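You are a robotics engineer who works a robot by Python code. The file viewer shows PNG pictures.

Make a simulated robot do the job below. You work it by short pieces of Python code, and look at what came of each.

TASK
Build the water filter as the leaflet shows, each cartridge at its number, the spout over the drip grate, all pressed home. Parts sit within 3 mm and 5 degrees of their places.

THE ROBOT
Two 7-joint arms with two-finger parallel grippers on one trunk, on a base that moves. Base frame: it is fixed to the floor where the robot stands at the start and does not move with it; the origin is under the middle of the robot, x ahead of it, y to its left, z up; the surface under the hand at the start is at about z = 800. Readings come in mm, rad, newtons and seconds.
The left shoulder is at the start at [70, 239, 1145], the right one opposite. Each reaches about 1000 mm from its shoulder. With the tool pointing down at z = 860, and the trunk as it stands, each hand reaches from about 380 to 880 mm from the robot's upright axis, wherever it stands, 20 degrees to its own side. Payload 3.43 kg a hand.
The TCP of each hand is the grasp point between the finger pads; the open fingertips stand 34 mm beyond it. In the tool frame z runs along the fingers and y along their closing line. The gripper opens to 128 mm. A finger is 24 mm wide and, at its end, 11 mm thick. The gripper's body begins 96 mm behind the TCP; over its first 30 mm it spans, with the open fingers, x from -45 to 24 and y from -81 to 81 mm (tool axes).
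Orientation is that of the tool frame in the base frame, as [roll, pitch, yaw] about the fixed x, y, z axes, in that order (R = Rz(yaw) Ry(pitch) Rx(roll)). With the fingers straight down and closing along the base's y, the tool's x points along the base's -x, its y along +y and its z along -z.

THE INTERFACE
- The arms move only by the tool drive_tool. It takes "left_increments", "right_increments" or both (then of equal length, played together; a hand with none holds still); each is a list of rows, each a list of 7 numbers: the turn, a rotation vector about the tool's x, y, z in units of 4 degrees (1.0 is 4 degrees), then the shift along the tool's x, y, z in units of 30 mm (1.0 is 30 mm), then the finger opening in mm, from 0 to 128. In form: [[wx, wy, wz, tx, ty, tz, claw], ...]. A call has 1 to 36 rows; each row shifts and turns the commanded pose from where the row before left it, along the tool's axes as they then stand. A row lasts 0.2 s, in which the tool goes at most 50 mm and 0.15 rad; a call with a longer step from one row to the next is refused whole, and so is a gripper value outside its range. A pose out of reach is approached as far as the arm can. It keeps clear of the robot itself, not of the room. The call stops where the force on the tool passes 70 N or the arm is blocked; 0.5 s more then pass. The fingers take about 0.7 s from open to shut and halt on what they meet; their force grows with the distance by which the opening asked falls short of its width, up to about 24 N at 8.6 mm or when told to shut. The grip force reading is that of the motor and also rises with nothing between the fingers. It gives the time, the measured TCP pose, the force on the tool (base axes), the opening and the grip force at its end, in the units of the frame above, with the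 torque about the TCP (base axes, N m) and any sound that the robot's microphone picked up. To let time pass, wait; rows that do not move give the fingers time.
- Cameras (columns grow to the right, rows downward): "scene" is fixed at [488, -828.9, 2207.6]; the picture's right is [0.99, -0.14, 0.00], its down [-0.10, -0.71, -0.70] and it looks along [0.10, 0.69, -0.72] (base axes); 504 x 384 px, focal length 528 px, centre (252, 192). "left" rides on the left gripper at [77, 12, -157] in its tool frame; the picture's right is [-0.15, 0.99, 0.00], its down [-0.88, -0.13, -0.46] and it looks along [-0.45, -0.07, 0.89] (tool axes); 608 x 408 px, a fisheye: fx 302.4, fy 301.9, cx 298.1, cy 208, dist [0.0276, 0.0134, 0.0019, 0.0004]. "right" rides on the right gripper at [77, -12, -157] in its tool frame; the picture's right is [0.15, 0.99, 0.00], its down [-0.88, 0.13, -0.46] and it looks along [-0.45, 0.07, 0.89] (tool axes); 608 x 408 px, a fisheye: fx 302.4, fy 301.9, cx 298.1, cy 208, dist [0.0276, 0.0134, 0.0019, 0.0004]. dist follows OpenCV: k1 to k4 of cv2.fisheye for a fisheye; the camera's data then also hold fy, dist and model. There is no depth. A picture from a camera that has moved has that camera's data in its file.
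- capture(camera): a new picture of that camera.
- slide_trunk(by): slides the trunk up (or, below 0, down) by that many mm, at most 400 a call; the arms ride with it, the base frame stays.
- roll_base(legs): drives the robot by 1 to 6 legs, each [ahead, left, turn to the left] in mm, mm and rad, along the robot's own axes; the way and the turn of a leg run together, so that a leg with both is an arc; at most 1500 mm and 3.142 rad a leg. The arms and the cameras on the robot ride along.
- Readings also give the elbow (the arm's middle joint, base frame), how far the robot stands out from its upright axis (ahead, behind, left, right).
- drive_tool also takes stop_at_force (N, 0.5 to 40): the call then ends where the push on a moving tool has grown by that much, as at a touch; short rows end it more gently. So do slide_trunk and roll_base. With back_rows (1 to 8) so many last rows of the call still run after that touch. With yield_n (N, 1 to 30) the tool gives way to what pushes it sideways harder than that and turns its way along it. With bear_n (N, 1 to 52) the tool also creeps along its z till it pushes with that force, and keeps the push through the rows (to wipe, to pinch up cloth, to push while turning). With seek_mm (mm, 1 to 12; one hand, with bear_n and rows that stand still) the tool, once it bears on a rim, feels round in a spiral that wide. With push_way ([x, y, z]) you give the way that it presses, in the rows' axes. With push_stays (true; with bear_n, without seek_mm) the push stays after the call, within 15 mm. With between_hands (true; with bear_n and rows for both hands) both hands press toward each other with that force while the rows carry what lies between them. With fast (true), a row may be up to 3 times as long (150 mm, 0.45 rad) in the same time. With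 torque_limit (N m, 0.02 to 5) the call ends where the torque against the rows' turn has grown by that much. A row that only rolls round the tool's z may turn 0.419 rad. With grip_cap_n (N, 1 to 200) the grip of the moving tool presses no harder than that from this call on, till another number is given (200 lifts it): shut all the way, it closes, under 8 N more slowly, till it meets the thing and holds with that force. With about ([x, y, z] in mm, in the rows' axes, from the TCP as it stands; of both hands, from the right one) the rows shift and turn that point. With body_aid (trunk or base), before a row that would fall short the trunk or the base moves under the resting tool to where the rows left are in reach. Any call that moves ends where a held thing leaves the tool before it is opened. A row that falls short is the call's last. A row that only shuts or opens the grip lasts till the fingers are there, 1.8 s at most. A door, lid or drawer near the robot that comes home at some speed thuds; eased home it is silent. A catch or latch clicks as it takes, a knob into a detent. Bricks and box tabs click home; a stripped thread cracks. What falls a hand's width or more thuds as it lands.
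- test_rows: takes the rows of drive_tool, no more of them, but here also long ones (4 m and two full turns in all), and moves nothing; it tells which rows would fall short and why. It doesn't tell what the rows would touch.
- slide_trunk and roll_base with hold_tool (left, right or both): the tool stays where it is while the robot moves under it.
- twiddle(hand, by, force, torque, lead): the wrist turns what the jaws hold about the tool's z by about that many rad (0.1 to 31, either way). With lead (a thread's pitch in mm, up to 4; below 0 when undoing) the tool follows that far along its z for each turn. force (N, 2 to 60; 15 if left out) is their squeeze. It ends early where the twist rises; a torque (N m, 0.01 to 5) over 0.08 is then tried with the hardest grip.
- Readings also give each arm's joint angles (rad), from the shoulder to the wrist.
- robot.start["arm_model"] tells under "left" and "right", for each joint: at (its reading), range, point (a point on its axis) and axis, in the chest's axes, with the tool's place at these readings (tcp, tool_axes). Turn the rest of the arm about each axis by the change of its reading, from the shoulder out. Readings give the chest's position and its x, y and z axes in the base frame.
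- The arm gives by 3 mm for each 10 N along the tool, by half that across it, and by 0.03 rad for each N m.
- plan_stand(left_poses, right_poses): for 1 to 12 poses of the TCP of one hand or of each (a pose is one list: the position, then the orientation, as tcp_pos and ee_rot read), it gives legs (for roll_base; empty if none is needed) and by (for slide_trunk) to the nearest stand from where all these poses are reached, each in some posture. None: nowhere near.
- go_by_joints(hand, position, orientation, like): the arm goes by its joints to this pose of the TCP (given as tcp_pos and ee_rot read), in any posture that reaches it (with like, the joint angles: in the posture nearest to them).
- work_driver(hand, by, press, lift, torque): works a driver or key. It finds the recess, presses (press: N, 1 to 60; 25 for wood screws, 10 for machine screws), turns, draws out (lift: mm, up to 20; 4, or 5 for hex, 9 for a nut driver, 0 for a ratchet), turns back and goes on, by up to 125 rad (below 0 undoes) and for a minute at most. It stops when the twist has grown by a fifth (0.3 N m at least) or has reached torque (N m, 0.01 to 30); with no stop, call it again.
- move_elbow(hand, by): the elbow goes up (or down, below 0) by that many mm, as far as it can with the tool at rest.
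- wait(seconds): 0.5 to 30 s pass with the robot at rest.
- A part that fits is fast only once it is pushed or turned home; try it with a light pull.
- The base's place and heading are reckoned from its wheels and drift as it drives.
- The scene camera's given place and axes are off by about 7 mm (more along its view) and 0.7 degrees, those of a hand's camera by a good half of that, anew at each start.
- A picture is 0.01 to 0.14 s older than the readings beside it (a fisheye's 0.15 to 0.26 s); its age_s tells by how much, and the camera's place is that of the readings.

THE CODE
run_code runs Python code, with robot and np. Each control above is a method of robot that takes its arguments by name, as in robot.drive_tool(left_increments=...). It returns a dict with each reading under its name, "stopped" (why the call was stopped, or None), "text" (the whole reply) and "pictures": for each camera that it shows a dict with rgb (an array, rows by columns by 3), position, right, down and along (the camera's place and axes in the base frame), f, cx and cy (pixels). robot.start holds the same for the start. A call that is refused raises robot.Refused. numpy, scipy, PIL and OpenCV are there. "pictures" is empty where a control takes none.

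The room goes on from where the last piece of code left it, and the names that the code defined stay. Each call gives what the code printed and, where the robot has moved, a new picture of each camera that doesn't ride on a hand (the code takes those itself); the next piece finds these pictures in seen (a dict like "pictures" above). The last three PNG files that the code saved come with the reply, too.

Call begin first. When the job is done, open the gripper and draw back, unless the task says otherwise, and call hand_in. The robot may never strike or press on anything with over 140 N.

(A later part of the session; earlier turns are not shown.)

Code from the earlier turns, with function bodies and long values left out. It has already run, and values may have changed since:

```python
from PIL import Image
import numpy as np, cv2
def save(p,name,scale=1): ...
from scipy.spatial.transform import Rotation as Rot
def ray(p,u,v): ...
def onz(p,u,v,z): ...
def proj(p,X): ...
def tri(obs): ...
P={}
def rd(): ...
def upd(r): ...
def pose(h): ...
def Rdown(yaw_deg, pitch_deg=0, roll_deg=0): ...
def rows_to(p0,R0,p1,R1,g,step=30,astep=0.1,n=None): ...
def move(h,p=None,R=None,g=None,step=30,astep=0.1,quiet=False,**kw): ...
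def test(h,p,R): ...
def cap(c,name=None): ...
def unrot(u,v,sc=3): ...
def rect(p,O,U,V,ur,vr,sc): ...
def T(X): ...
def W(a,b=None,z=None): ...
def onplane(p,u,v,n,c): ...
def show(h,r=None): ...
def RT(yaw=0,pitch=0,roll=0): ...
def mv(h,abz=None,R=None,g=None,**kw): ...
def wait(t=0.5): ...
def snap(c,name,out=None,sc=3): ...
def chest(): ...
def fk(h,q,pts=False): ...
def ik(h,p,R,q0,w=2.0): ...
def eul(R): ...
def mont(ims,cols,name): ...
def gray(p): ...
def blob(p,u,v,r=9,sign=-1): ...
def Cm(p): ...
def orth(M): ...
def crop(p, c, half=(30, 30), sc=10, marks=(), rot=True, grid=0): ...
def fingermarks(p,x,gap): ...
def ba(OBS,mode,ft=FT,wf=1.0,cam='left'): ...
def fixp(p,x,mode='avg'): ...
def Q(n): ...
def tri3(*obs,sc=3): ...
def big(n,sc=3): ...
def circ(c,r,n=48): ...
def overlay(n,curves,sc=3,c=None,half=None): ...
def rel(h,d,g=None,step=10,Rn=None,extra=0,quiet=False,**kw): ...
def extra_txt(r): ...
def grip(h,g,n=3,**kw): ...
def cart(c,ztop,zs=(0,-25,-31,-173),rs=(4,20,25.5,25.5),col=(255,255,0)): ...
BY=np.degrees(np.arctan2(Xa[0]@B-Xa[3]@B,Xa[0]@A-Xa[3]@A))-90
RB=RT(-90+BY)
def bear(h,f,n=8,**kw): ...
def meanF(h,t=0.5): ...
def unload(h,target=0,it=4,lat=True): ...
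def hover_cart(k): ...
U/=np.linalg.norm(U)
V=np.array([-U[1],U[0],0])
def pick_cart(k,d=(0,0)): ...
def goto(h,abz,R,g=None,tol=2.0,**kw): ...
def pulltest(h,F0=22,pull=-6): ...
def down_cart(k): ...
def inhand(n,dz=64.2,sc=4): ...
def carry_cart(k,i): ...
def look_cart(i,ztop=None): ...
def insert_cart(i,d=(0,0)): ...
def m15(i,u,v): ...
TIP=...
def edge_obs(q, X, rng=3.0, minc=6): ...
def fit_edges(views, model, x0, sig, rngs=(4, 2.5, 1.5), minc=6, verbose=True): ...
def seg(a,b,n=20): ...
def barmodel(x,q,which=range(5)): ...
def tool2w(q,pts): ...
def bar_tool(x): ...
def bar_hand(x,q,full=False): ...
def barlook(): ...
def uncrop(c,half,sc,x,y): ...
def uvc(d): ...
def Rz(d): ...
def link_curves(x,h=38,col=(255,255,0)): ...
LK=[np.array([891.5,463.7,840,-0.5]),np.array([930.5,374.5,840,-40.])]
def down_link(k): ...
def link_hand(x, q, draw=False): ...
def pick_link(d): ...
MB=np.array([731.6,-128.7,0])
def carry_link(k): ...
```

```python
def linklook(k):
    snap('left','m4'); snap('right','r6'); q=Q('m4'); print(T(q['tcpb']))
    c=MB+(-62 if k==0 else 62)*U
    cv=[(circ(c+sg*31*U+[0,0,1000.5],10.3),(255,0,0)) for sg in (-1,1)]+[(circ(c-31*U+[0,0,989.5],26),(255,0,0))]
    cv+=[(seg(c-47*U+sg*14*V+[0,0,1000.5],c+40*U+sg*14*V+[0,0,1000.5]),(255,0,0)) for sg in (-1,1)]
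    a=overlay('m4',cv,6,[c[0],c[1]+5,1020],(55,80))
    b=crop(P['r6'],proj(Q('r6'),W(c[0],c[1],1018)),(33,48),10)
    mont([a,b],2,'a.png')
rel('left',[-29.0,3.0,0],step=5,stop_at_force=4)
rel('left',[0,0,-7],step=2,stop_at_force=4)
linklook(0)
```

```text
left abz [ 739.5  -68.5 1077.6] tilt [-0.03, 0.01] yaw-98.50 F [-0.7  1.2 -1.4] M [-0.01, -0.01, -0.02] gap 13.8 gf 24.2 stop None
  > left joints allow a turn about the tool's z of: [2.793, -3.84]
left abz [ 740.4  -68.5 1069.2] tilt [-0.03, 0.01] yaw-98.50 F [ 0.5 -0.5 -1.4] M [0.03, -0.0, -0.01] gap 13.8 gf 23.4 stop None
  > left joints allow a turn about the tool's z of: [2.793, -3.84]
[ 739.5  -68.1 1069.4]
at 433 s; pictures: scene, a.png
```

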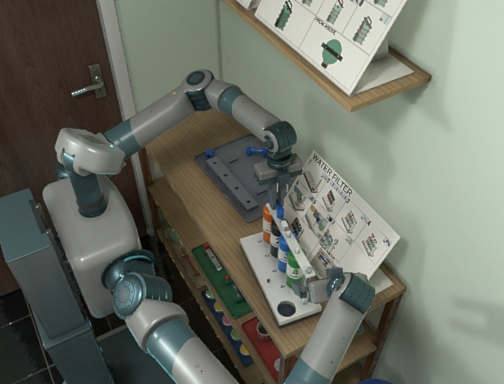

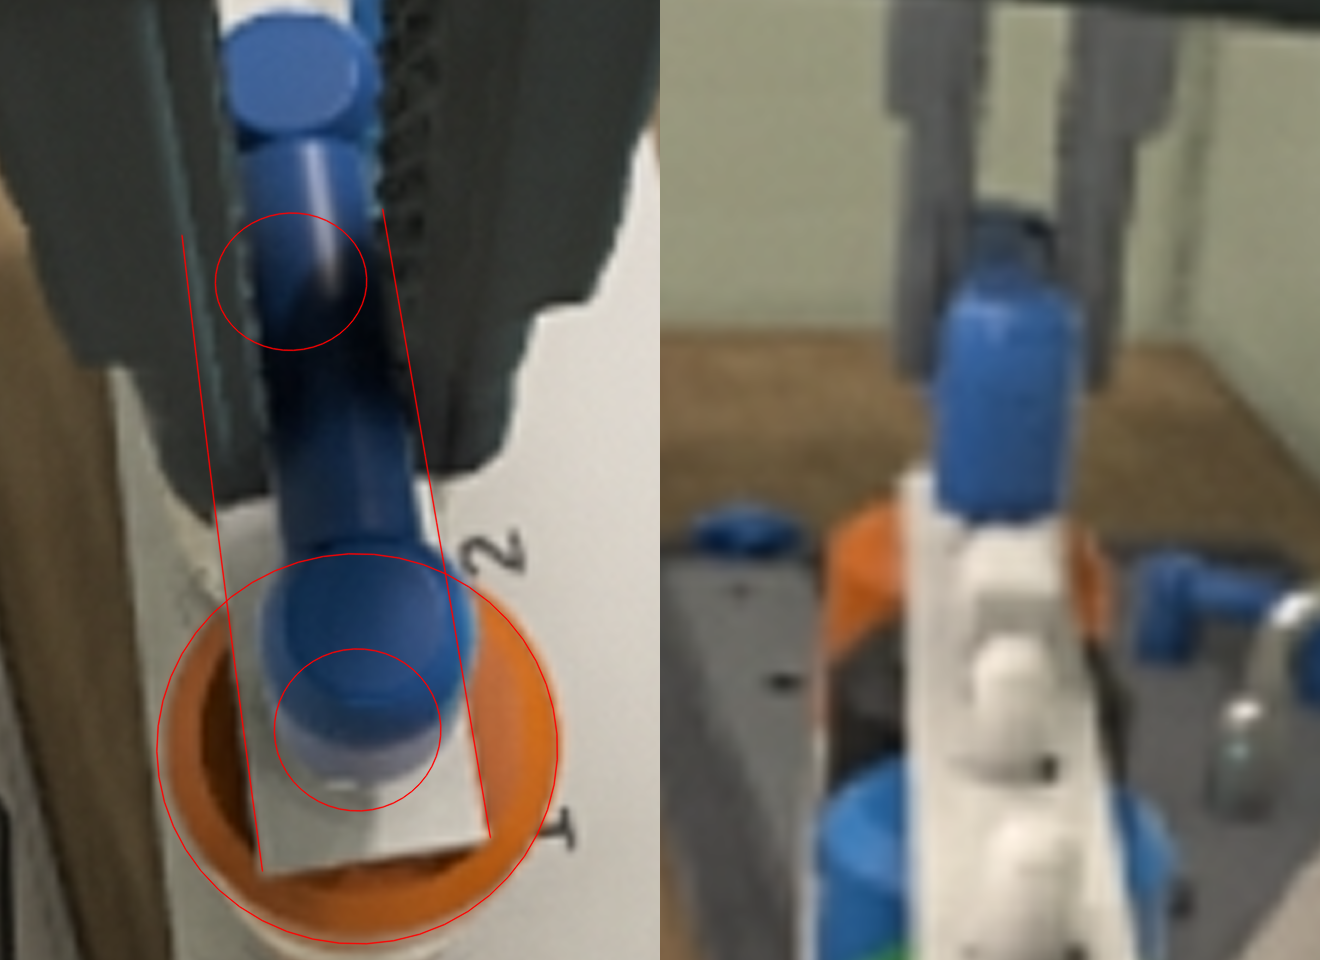

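```python
r=rel('left',[0.3,0,-24],step=1,stop_at_force=5)
print(meanF('left')); linklook(0)
```

```text
left abz [ 739.8  -67.8 1049.7] tilt [-0.03, 0.06] yaw-98.50 F [ 0.5 -0.9 -0.2] M [-0.02, -0.01, 0.0] gap 13.8 gf 23.7 stop stopped in row 24 (left hand): the force on the tool changed by as much as was asked; the commanded pose now lies on the row's line, as far along as the tool got
  > left joints allow a turn about the tool's z of: [2.793, -3.84]
  > heard: snap
  > stopped in row 24 (left hand): the force on the tool changed by as much as was asked; the commanded pose now lies on the row's line, as far along as the tool got
[ 0.5 -1.1  0.5]
[ 738.9  -67.4 1049.4]
at 440 s; pictures: scene, a.png
```

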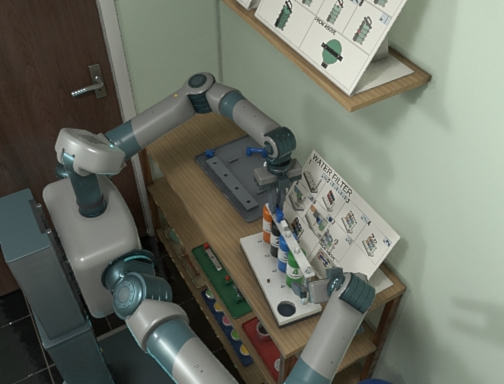

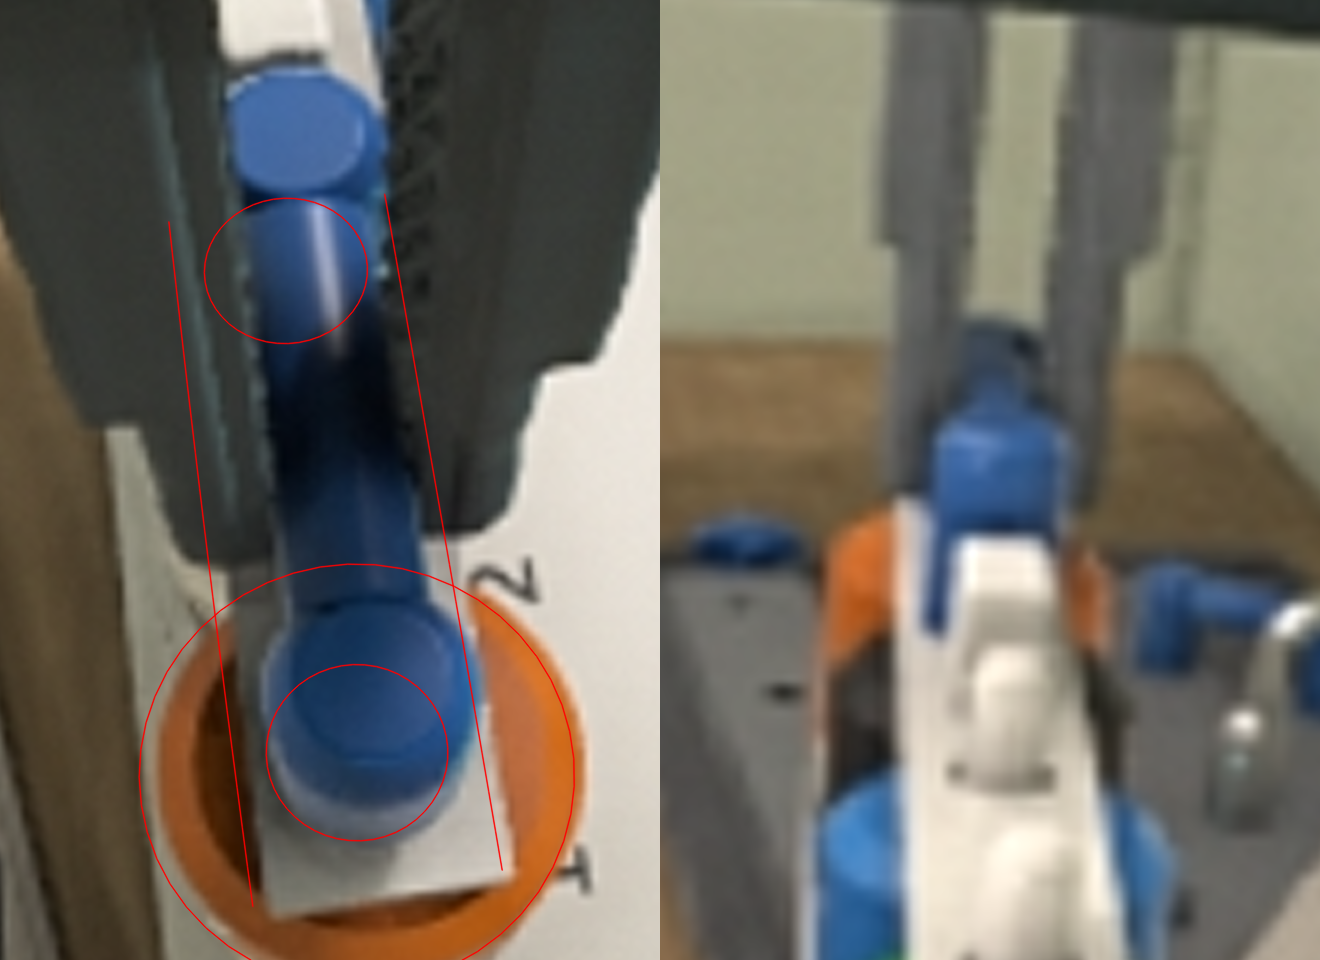

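```python
r=bear('left',22)
linklook(0)
pulltest('left',F0=20,pull=-4)
```

```text
left abz [ 739.6  -67.6 1049.3] tilt [0.25, -0.1] yaw-98.44 F [ 1.2 -0.4 21.5] M [-0.01, -0.03, 0.01] gap 13.8 gf 23.3 stop None
  > left_mean force: [1.01, 0.11, 17.85]
  > right_mean force: [-0.13, 0.05, 0.17]
  > left joints allow a turn about the tool's z of: [2.793, -3.84]
[ 739.2  -67.  1049.3]
   F [ 2.3 -2.6 10.6] z 1049.3
   F [ 1.3 -0.5  2.1] z 1049.3
   F [ 0.3 -1.7 -1.1] z 1050.0
   F [-0.3 -0.2 -1.1] z 1050.8
   F [ 0.  -0.4 -1.1] z 1050.7
   F [-0.  -0.8 -1.4] z 1051.8
at 449 s; pictures: scene, a.png
```

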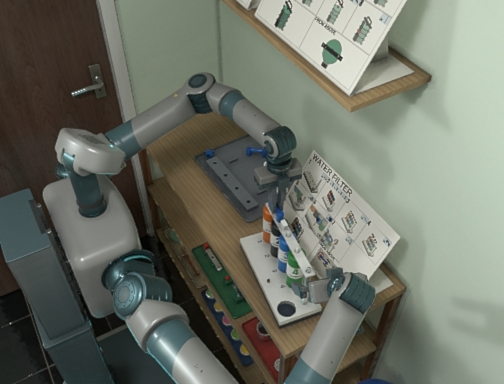

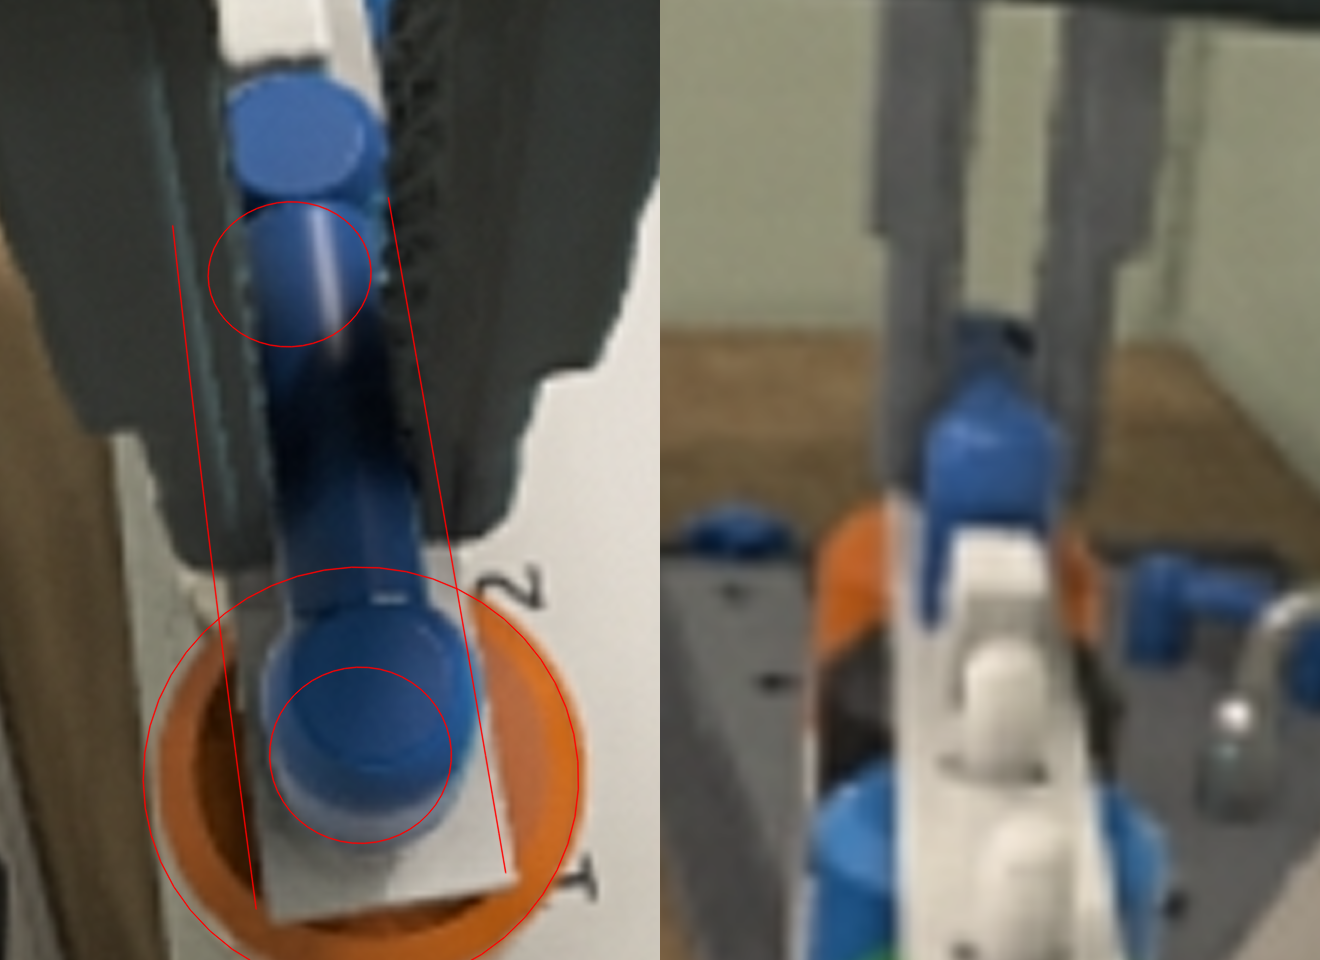

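```python
for i in range(5):
    r=rel('left',[0,0,-1.5],step=0.5,quiet=True); s1=[l for l in r['text'].split('\n') if 'heard' in l]
    F=meanF('left'); print(T(pose('left')[0]),F,s1)
r=bear('left',32)
linklook(0)
```

```text
[ 739.8  -67.5 1050. ] [-0.6  0.1 -0.3] []
[ 741.   -68.1 1048.5] [-0.1  0.8  2.1] []
[ 740.9  -67.9 1048.5] [-0.  -0.9  4.7] []
[ 740.9  -67.9 1048.5] [-0.2 -0.6  9.3] []
[ 741.1  -68.  1048.5] [-1.2 -0.2  8.9] []
left abz [ 740.2  -68.4 1035.8] tilt [0.22, 0.08] yaw-98.50 F [-2.8  1.2 20.9] M [0.02, 0.02, 0.01] gap 13.8 gf 23.9 stop None
  > left_mean force: [-1.46, -0.36, 20.64]
  > right_mean force: [-0.1, 0.16, -0.09]
  > left joints allow a turn about the tool's z of: [2.793, -3.84]
[ 740.   -68.2 1036.4]
at 459 s; pictures: scene, a.png
```

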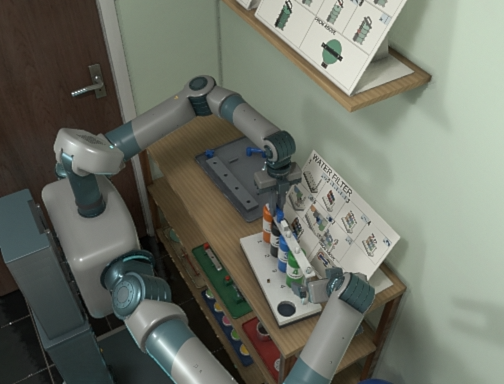

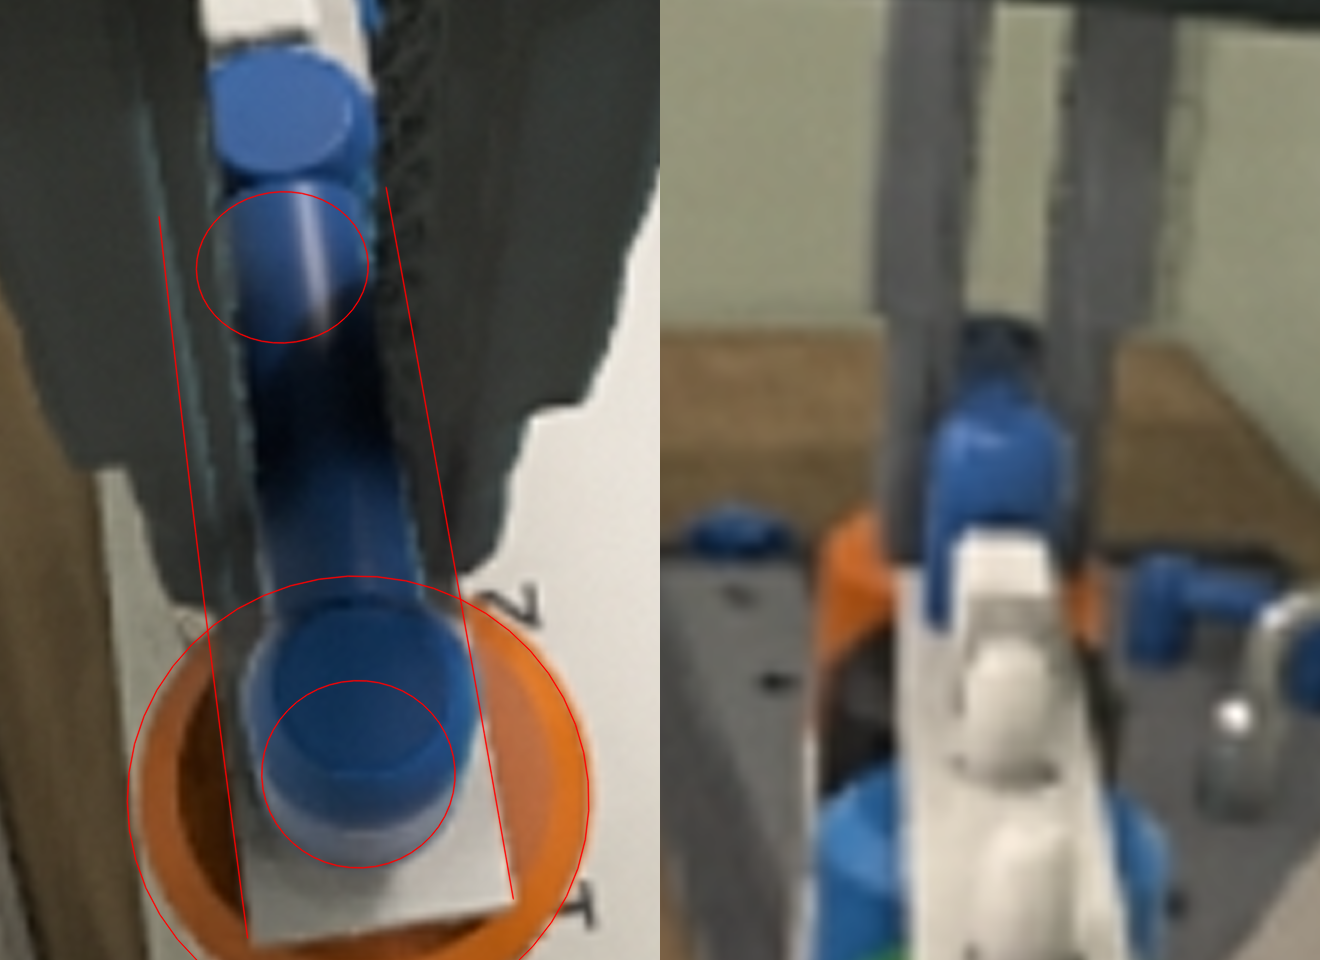

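```python
unload('left',5,it=5)
grip('left',44,n=2)
rel('left',[0,0,60],step=8,stop_at_force=6)
snap('left','e6')
Image.fromarray(crop(P['e6'],unrot(920,700),(60,100),6)).save('b.png')
mv('left',[780,150,1095],RT(-60),quiet=True)
mv('left',[900,374,1000],RT(-40),quiet=True)
down_link(1)
```

```text
F [-2.  -0.1 22.1] z 1035.6
   F [-0.1 -0.7 14.7] z 1035.6
   F [-2.7 -0.1  8.6] z 1035.6
   F [-1.5 -2.3  6. ] z 1035.6
   F [ 0.  -2.3  6.5] z 1035.6
left abz [ 740.3  -68.1 1035.9] tilt [-0.01, 0.18] yaw-98.50 F [ 0.  -0.5  0.7] M [0.01, -0.03, -0.01] gap 43.6 gf 0.0 stop None
  > left_mean force: [-0.28, -0.44, 0.05]
  > right_mean force: [-0.02, -0.1, -0.06]
  > left joints allow a turn about the tool's z of: [2.793, -3.84]
left abz [ 739.5  -69.6 1094.2] tilt [-0.01, 0.18] yaw-98.50 F [ 0.3 -0.6 -1.2] M [-0.02, 0.03, 0.02] gap 43.6 gf 0.0 stop None
  > left joints allow a turn about the tool's z of: [2.793, -3.84]
left abz [931.4 375.1 889.1] tilt [-0.15, 0.17] yaw-40.05 F [ 0.4 -0.5 -0.3] M [-0.0, -0.01, 0.02] gap 37.5 gf 0.0 stop None
left abz [930.8 373.1 852.2] tilt [0.18, 0.04] yaw-40.00 F [-0.   0.4 -1. ] M [0.03, -0.02, -0.01] gap 37.5 gf 0.0 stop None
[930.8 373.6 852.4]
at 479 s; pictures: scene, b.png, a.png
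```

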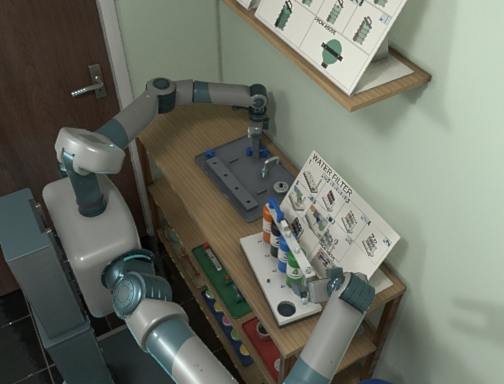

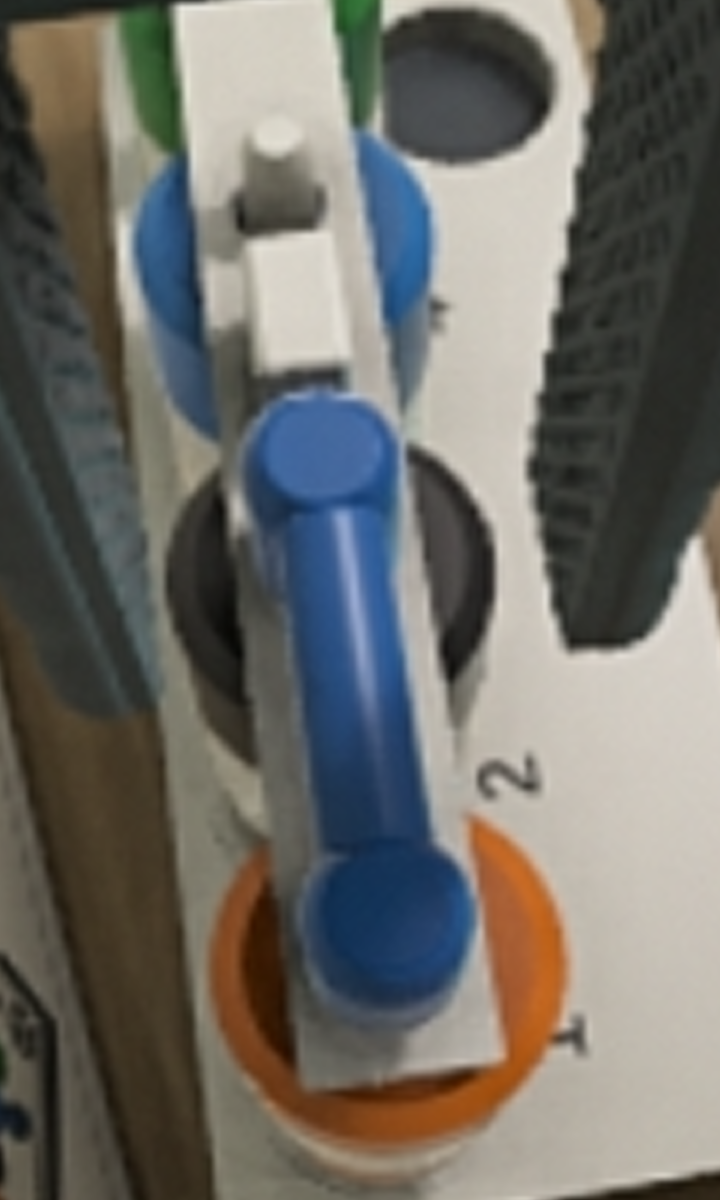

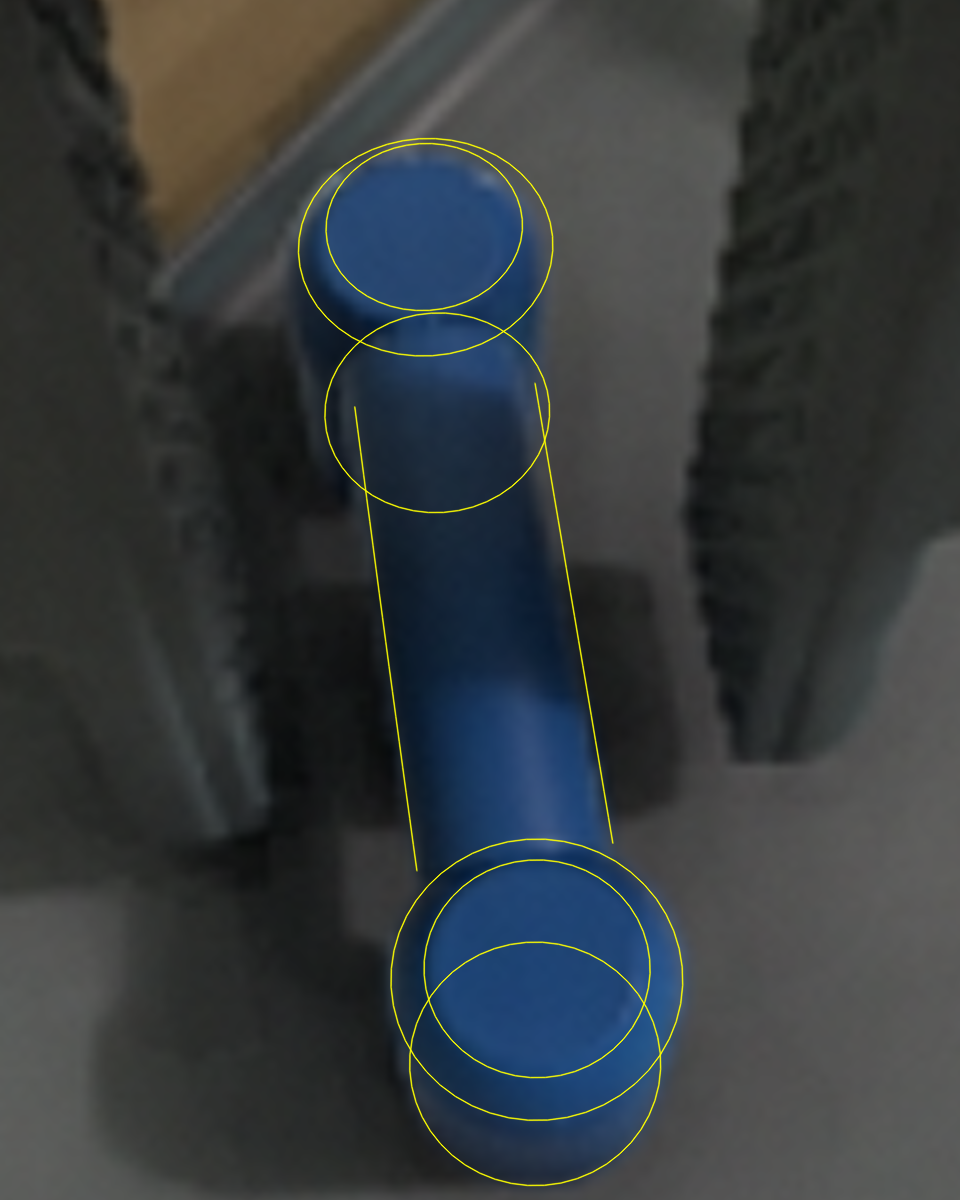

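```python
pick_link([0,1.0,0])
import shutil; shutil.copy('a.png','b.png')
def carry_link(k):
    c=MB+(-62 if k==0 else 62)*U
    mv('left',[820,300,1020],RT(-50),step=25,quiet=True)
    mv('left',[760,100,1110],RB,step=25,quiet=True)
    w=c+36*V
    mv('left',[w[0],w[1],1110],RB,step=25,quiet=True)
    goto('left',[w[0],w[1],1077],RB,step=10)
    snap('left','m3'); q=Q('m3'); print(T(q['tcpb']))
    cv=[(circ(c+sg*31*U+[0,0,1018.2],3.7),(255,0,0)) for sg in (-1,1)]+[(circ(c-31*U+[0,0,989.5],26),(255,0,0))]
    cv+=[(seg(c-47*U+sg*14*V+[0,0,1001],c+40*U+sg*14*V+[0,0,1001]),(255,0,0)) for sg in (-1,1)]
    cv+=[(X,(255,255,0)) for X in link_hand([0,0,13,0,0,0],q)]
    Image.fromarray(overlay('m3',cv,7,[c[0]+10,c[1]+5,1020],(70,85))).save('a.png')
carry_link(1)
```

```text
left abz [931.3 373.9 851.8] tilt [0.1, 0.11] yaw-40.00 F [0.2 0.1 0.2] M [-0.0, 0.02, 0.0] gap 21.7 gf 0.1 stop None
  > left_mean force: [0.07, 0.21, -0.13]
  > right_mean force: [-0.07, -0.37, -0.2]
  > left joints allow a turn about the tool's z of: [2.618, -3.316]
left abz [931.6 373.8 851.9] tilt [0.1, 0.11] yaw-40.00 F [ 0.2  0.8 -0.6] M [-0.01, -0.01, 0.0] gap 13.9 gf 23.5 stop None
  > left_mean force: [0.02, 0.07, 0.04]
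  > right_mean force: [0.03, 0.02, -0.08]
  > left joints allow a turn about the tool's z of: [2.618, -3.316]
left abz [930.2 375.  863.2] tilt [0.1, 0.11] yaw-40.00 F [ 0.  -0.2 -0.1] M [0.02, 0.01, 0.02] gap 13.9 gf 24.4 stop None
  > left joints allow a turn about the tool's z of: [2.618, -3.316]
left abz [928.  374.9 932.2] tilt [0.1, 0.11] yaw-40.00 F [ 0.1 -0.1  0.5] M [0.01, 0.01, 0.0] gap 13.9 gf 24.1 stop None
  > left joints allow a turn about the tool's z of: [2.618, -3.316]
left abz [ 757.2 -194.7 1076.4] tilt [0.02, -0.06] yaw-98.61 F [-0.4  0.8 -0.9] M [-0.01, -0.02, 0.0] gap 13.9 gf 24.7 stop None
[ 756.2 -194.7 1077.7]
at 496 s; pictures: scene, b.png, a.png
```

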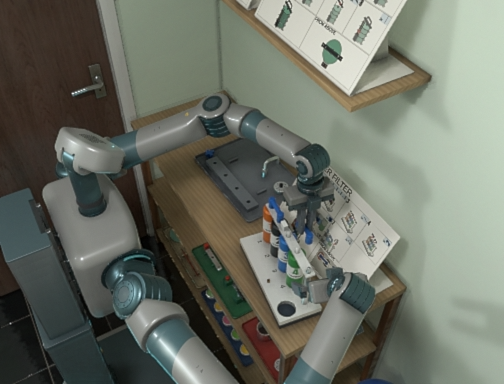

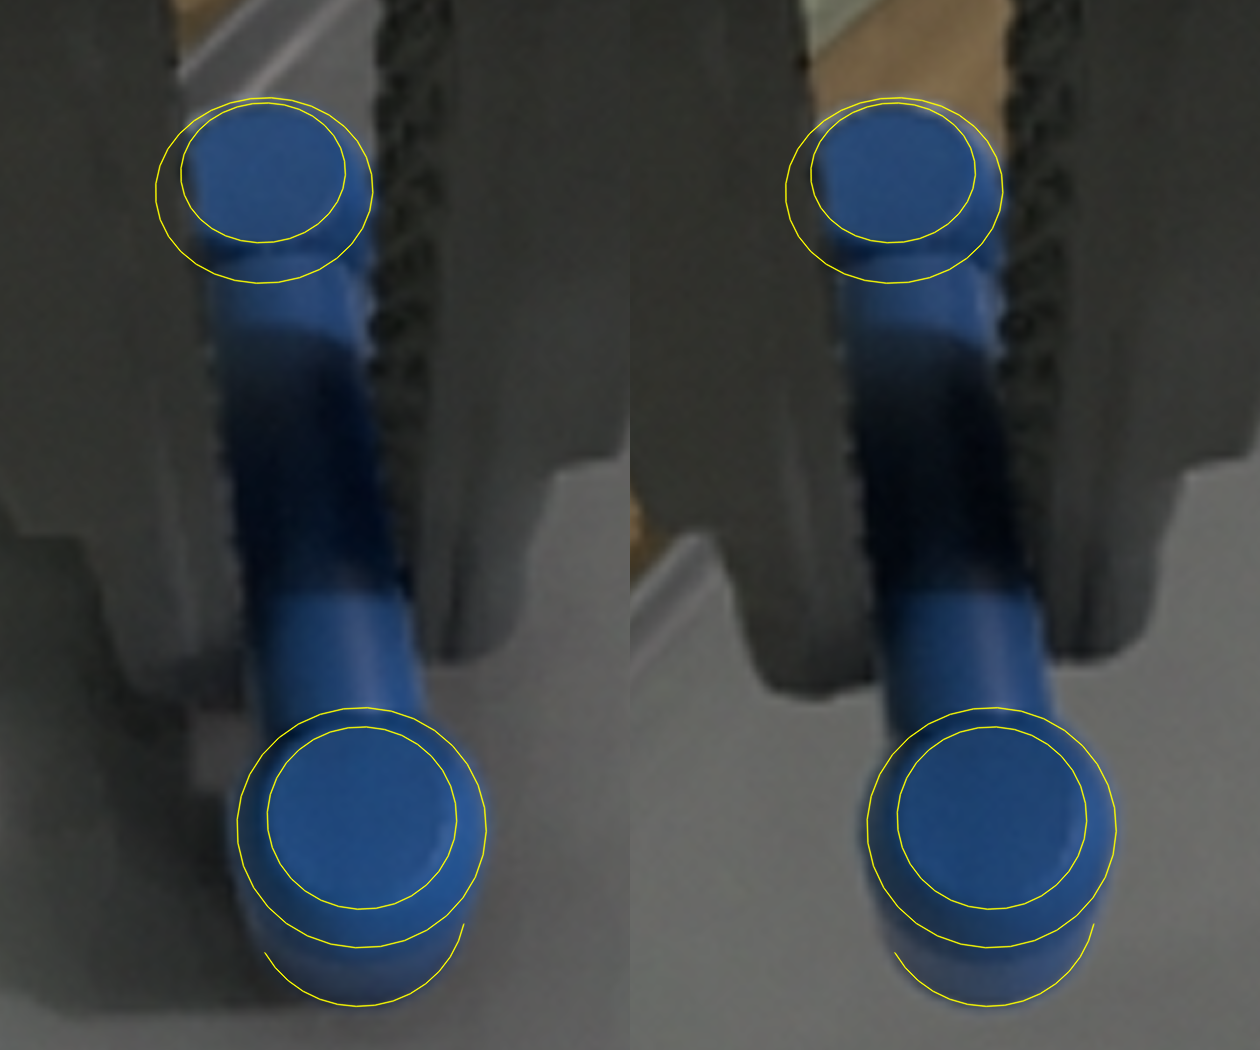

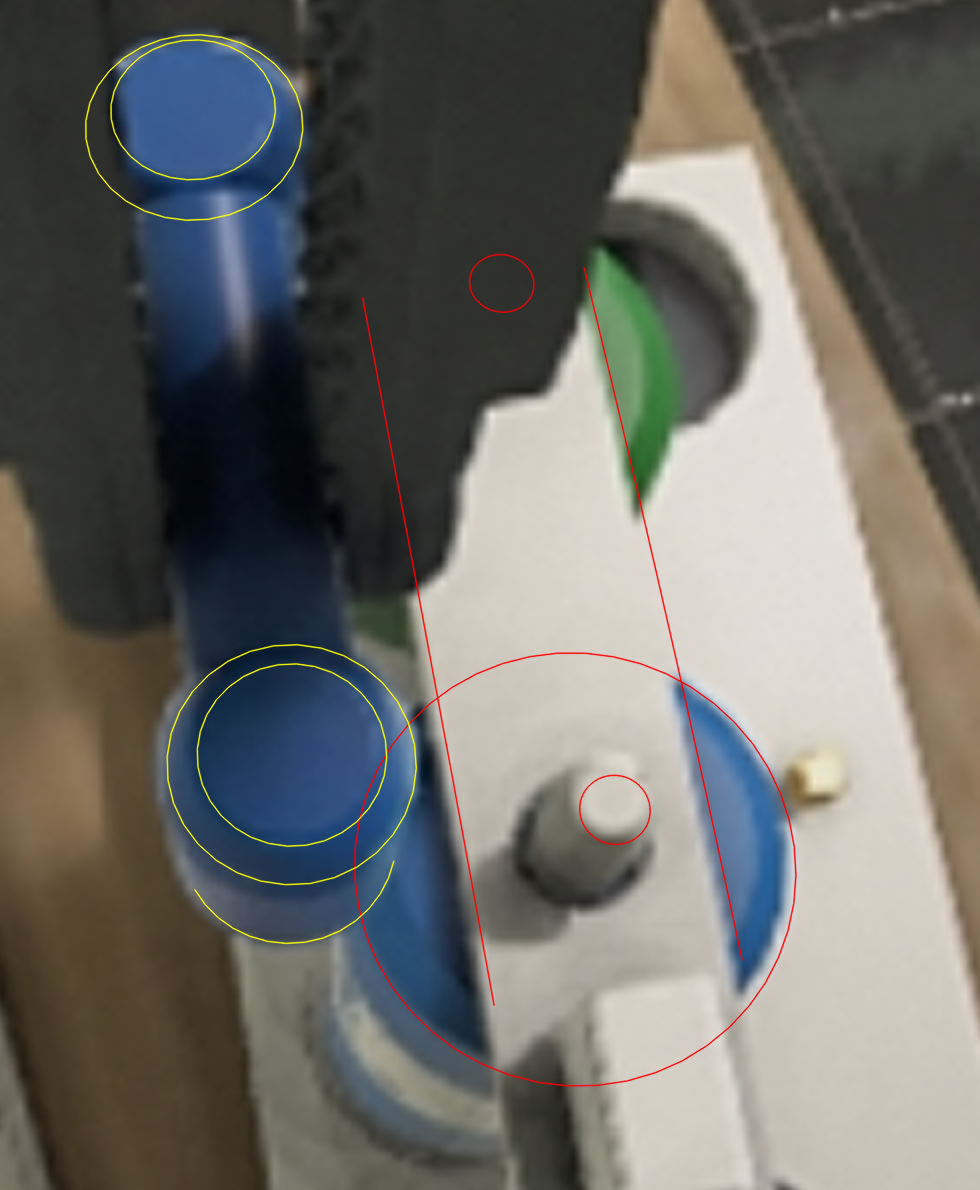

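```python
rel('left',[-33.3,3.7,0],step=5,stop_at_force=4)
rel('left',[0,0,-7],step=2,stop_at_force=4)
linklook(1)
```

```text
left abz [ 723.6 -191.  1077.6] tilt [0.02, -0.06] yaw-98.61 F [ 0.6 -0.2 -0.2] M [-0.01, -0.02, 0.01] gap 13.9 gf 23.5 stop None
  > left joints allow a turn about the tool's z of: [2.793, -3.491]
left abz [ 723.4 -191.8 1068.9] tilt [0.02, -0.06] yaw-98.61 F [-0.3 -0.4 -0.5] M [-0.01, 0.03, 0.01] gap 13.9 gf 24.0 stop None
  > left joints allow a turn about the tool's z of: [2.793, -3.491]
[ 722.8 -191.3 1069.6]
at 501 s; pictures: scene, a.png
```

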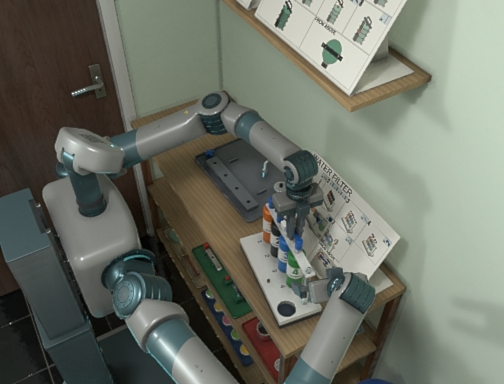

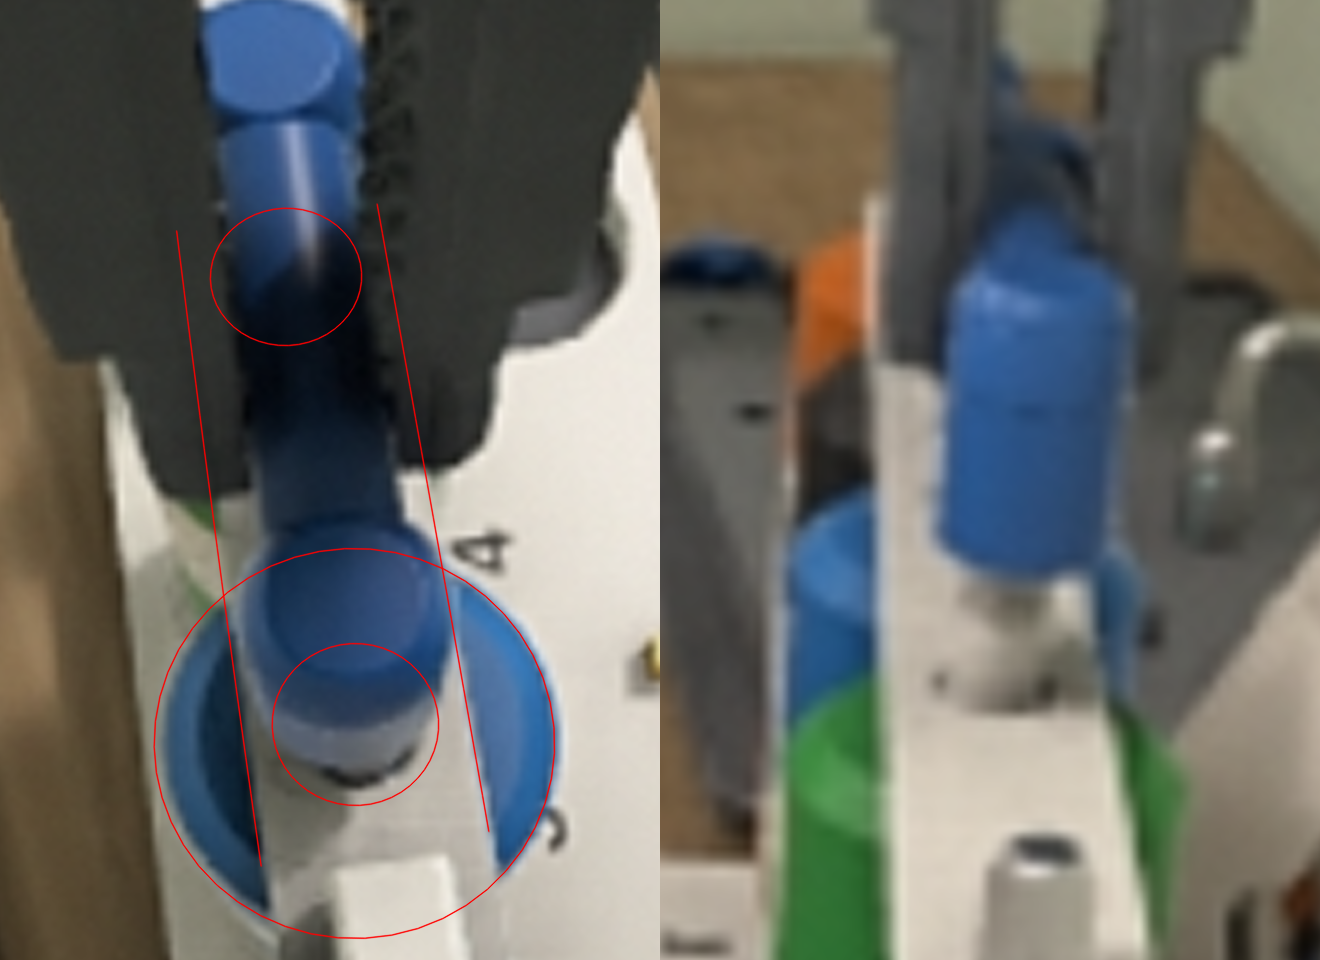

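```python
rel('left',-1.3*V-0.6*U+np.array([0,0,-1]),step=1,stop_at_force=4)
r=rel('left',[0,0,-24],step=1,stop_at_force=5)
if T(pose('left')[0])[2]<1052: r=bear('left',17)
linklook(1)
```

```text
left abz [ 721.4 -190.  1068.3] tilt [0.14, -0.08] yaw-98.61 F [-0.1 -0.3  0. ] M [0.0, 0.01, 0.03] gap 13.9 gf 24.0 stop None
  > left joints allow a turn about the tool's z of: [2.793, -3.491]
left abz [ 722.5 -190.4 1047.9] tilt [0.16, 0.03] yaw-98.67 F [-0.7  1.6  0.2] M [0.03, 0.03, 0.1] gap 13.9 gf 23.4 stop stopped in row 24 (left hand): the force on the tool changed by as much as was asked; the commanded pose now lies on the row's line, as far along as the tool got
  > left joints allow a turn about the tool's z of: [2.793, -3.491]
  > heard: snap
  > stopped in row 24 (left hand): the force on the tool changed by as much as was asked; the commanded pose now lies on the row's line, as far along as the tool got
left abz [ 723.1 -190.6 1048.8] tilt [0.41, -0.18] yaw-98.61 F [ 2.6  1.6 17.3] M [0.07, -0.02, 0.0] gap 13.9 gf 23.8 stop None
  > left_mean force: [1.3, 1.35, 14.27]
  > right_mean force: [0.2, 0.13, -0.04]
  > left joints allow a turn about the tool's z of: [2.793, -3.491]
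[ 722.6 -190.2 1048.7]
at 510 s; pictures: scene, a.png
```

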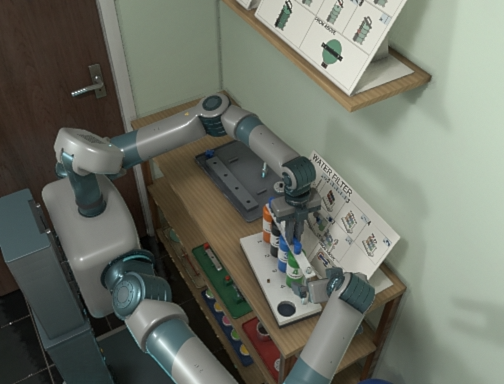

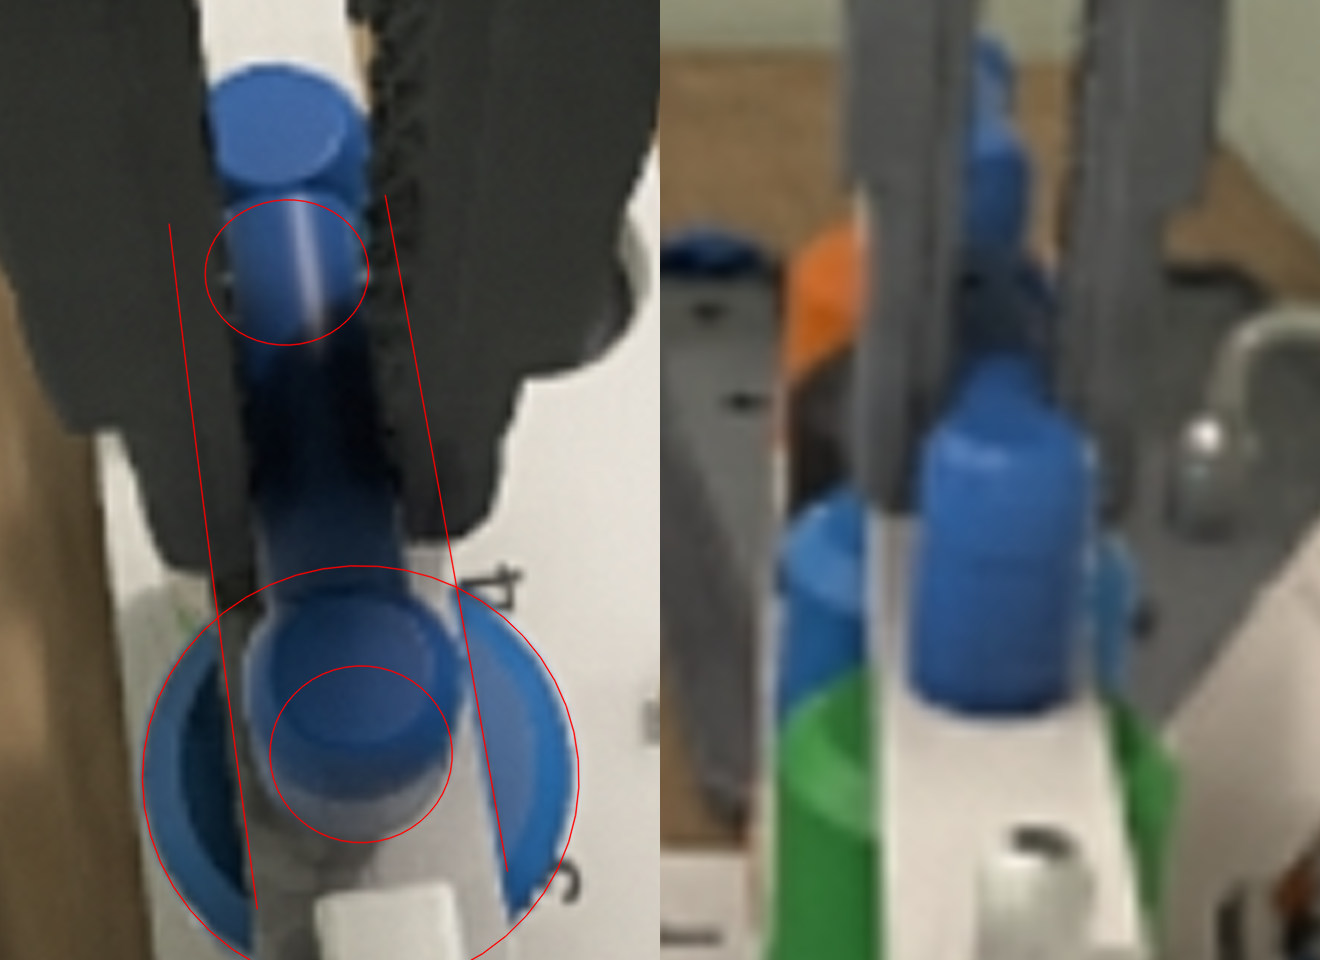

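```python
unload('left',4,it=5)
grip('left',44,n=2)
rel('left',[0,0,60],step=8,stop_at_force=6)
snap('left','e7','b.png',2)
g0=T(onz(Q('d1'),*unrot(1088-608,293,1),844.5)); print(g0)
xr=fit_edges([Q(n) for n in ('c0','c1','c3','c5','c6','d0','d1')],lambda x,q:[circ(x[:3],x[3],48)],[g0[0],g0[1],844.5,27],[5,5,1,3],rngs=(5,3,1.5))
print('recess rel. post',uvc(xr[:3]-TIP[4][0]))
pin=tri3(('d0',466,329),('d1',973-608,340),('d3',971-608,806-408),('d2',438,626-408),sc=1); print(pin, uvc(pin[0]-TIP[4][0]))
def sq(c,s,yaw):
    u=np.array([np.cos(np.radians(yaw)),np.sin(np.radians(yaw)),0]); v=np.array([-u[1],u[0],0])
    return W(np.array(c))+np.array([W(s/2*(i*u+j*v)) for i,j in [(1,1),(1,-1),(-1,-1),(-1,1),(1,1)]])
cv=[(circ(xr[:3],xr[3]),(255,0,0)),(sq(pin[0],8,BY),(255,0,0)),(sq([pin[0][0],pin[0][1],844.5],8,BY),(0,0,255))]
mont([overlay(n,cv,14,pin[0]-[0,0,4],(16,16)) for n in ('d0','d1','d2','d3','c6','c5')],3,'a.png')
```

```text
F [ 1.7  1.1 17.4] z 1048.8
   F [ 1.5 -0.8 11.3] z 1048.8
   F [ 1.2 -0.7  6.9] z 1048.8
   F [ 1.  -1.3  4.5] z 1048.8
left abz [ 723.4 -190.4 1048.9] tilt [0.32, -0.05] yaw-98.67 F [ 0.5 -0.1  0. ] M [-0.02, -0.0, 0.01] gap 43.6 gf 0.1 stop None
  > left_mean force: [0.35, 0.09, 0.35]
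  > right_mean force: [0.02, -0.04, 0.06]
  > left joints allow a turn about the tool's z of: [2.793, -3.491]
left abz [ 721.2 -191.3 1107.8] tilt [0.32, -0.05] yaw-98.67 F [-0.4 -0.1 -1. ] M [0.04, 0.01, 0.0] gap 43.6 gf 0.1 stop None
  > left joints allow a turn about the tool's z of: [2.618, -3.491]
[ 651.  -282.   844.5]
fit [649.52, -284.53, 842.85, 27.57] n 346 med 0.26
recess rel. post [ -1.1 -58.3]
(array([ 650.9, -180.2,  850.6]), array([-0.9, -0.6,  0.5, -0.7, -0.7,  1. ,  0.3, -0.3])) [-104.5  -72.3]
at 518 s; pictures: scene, b.png, a.png
```

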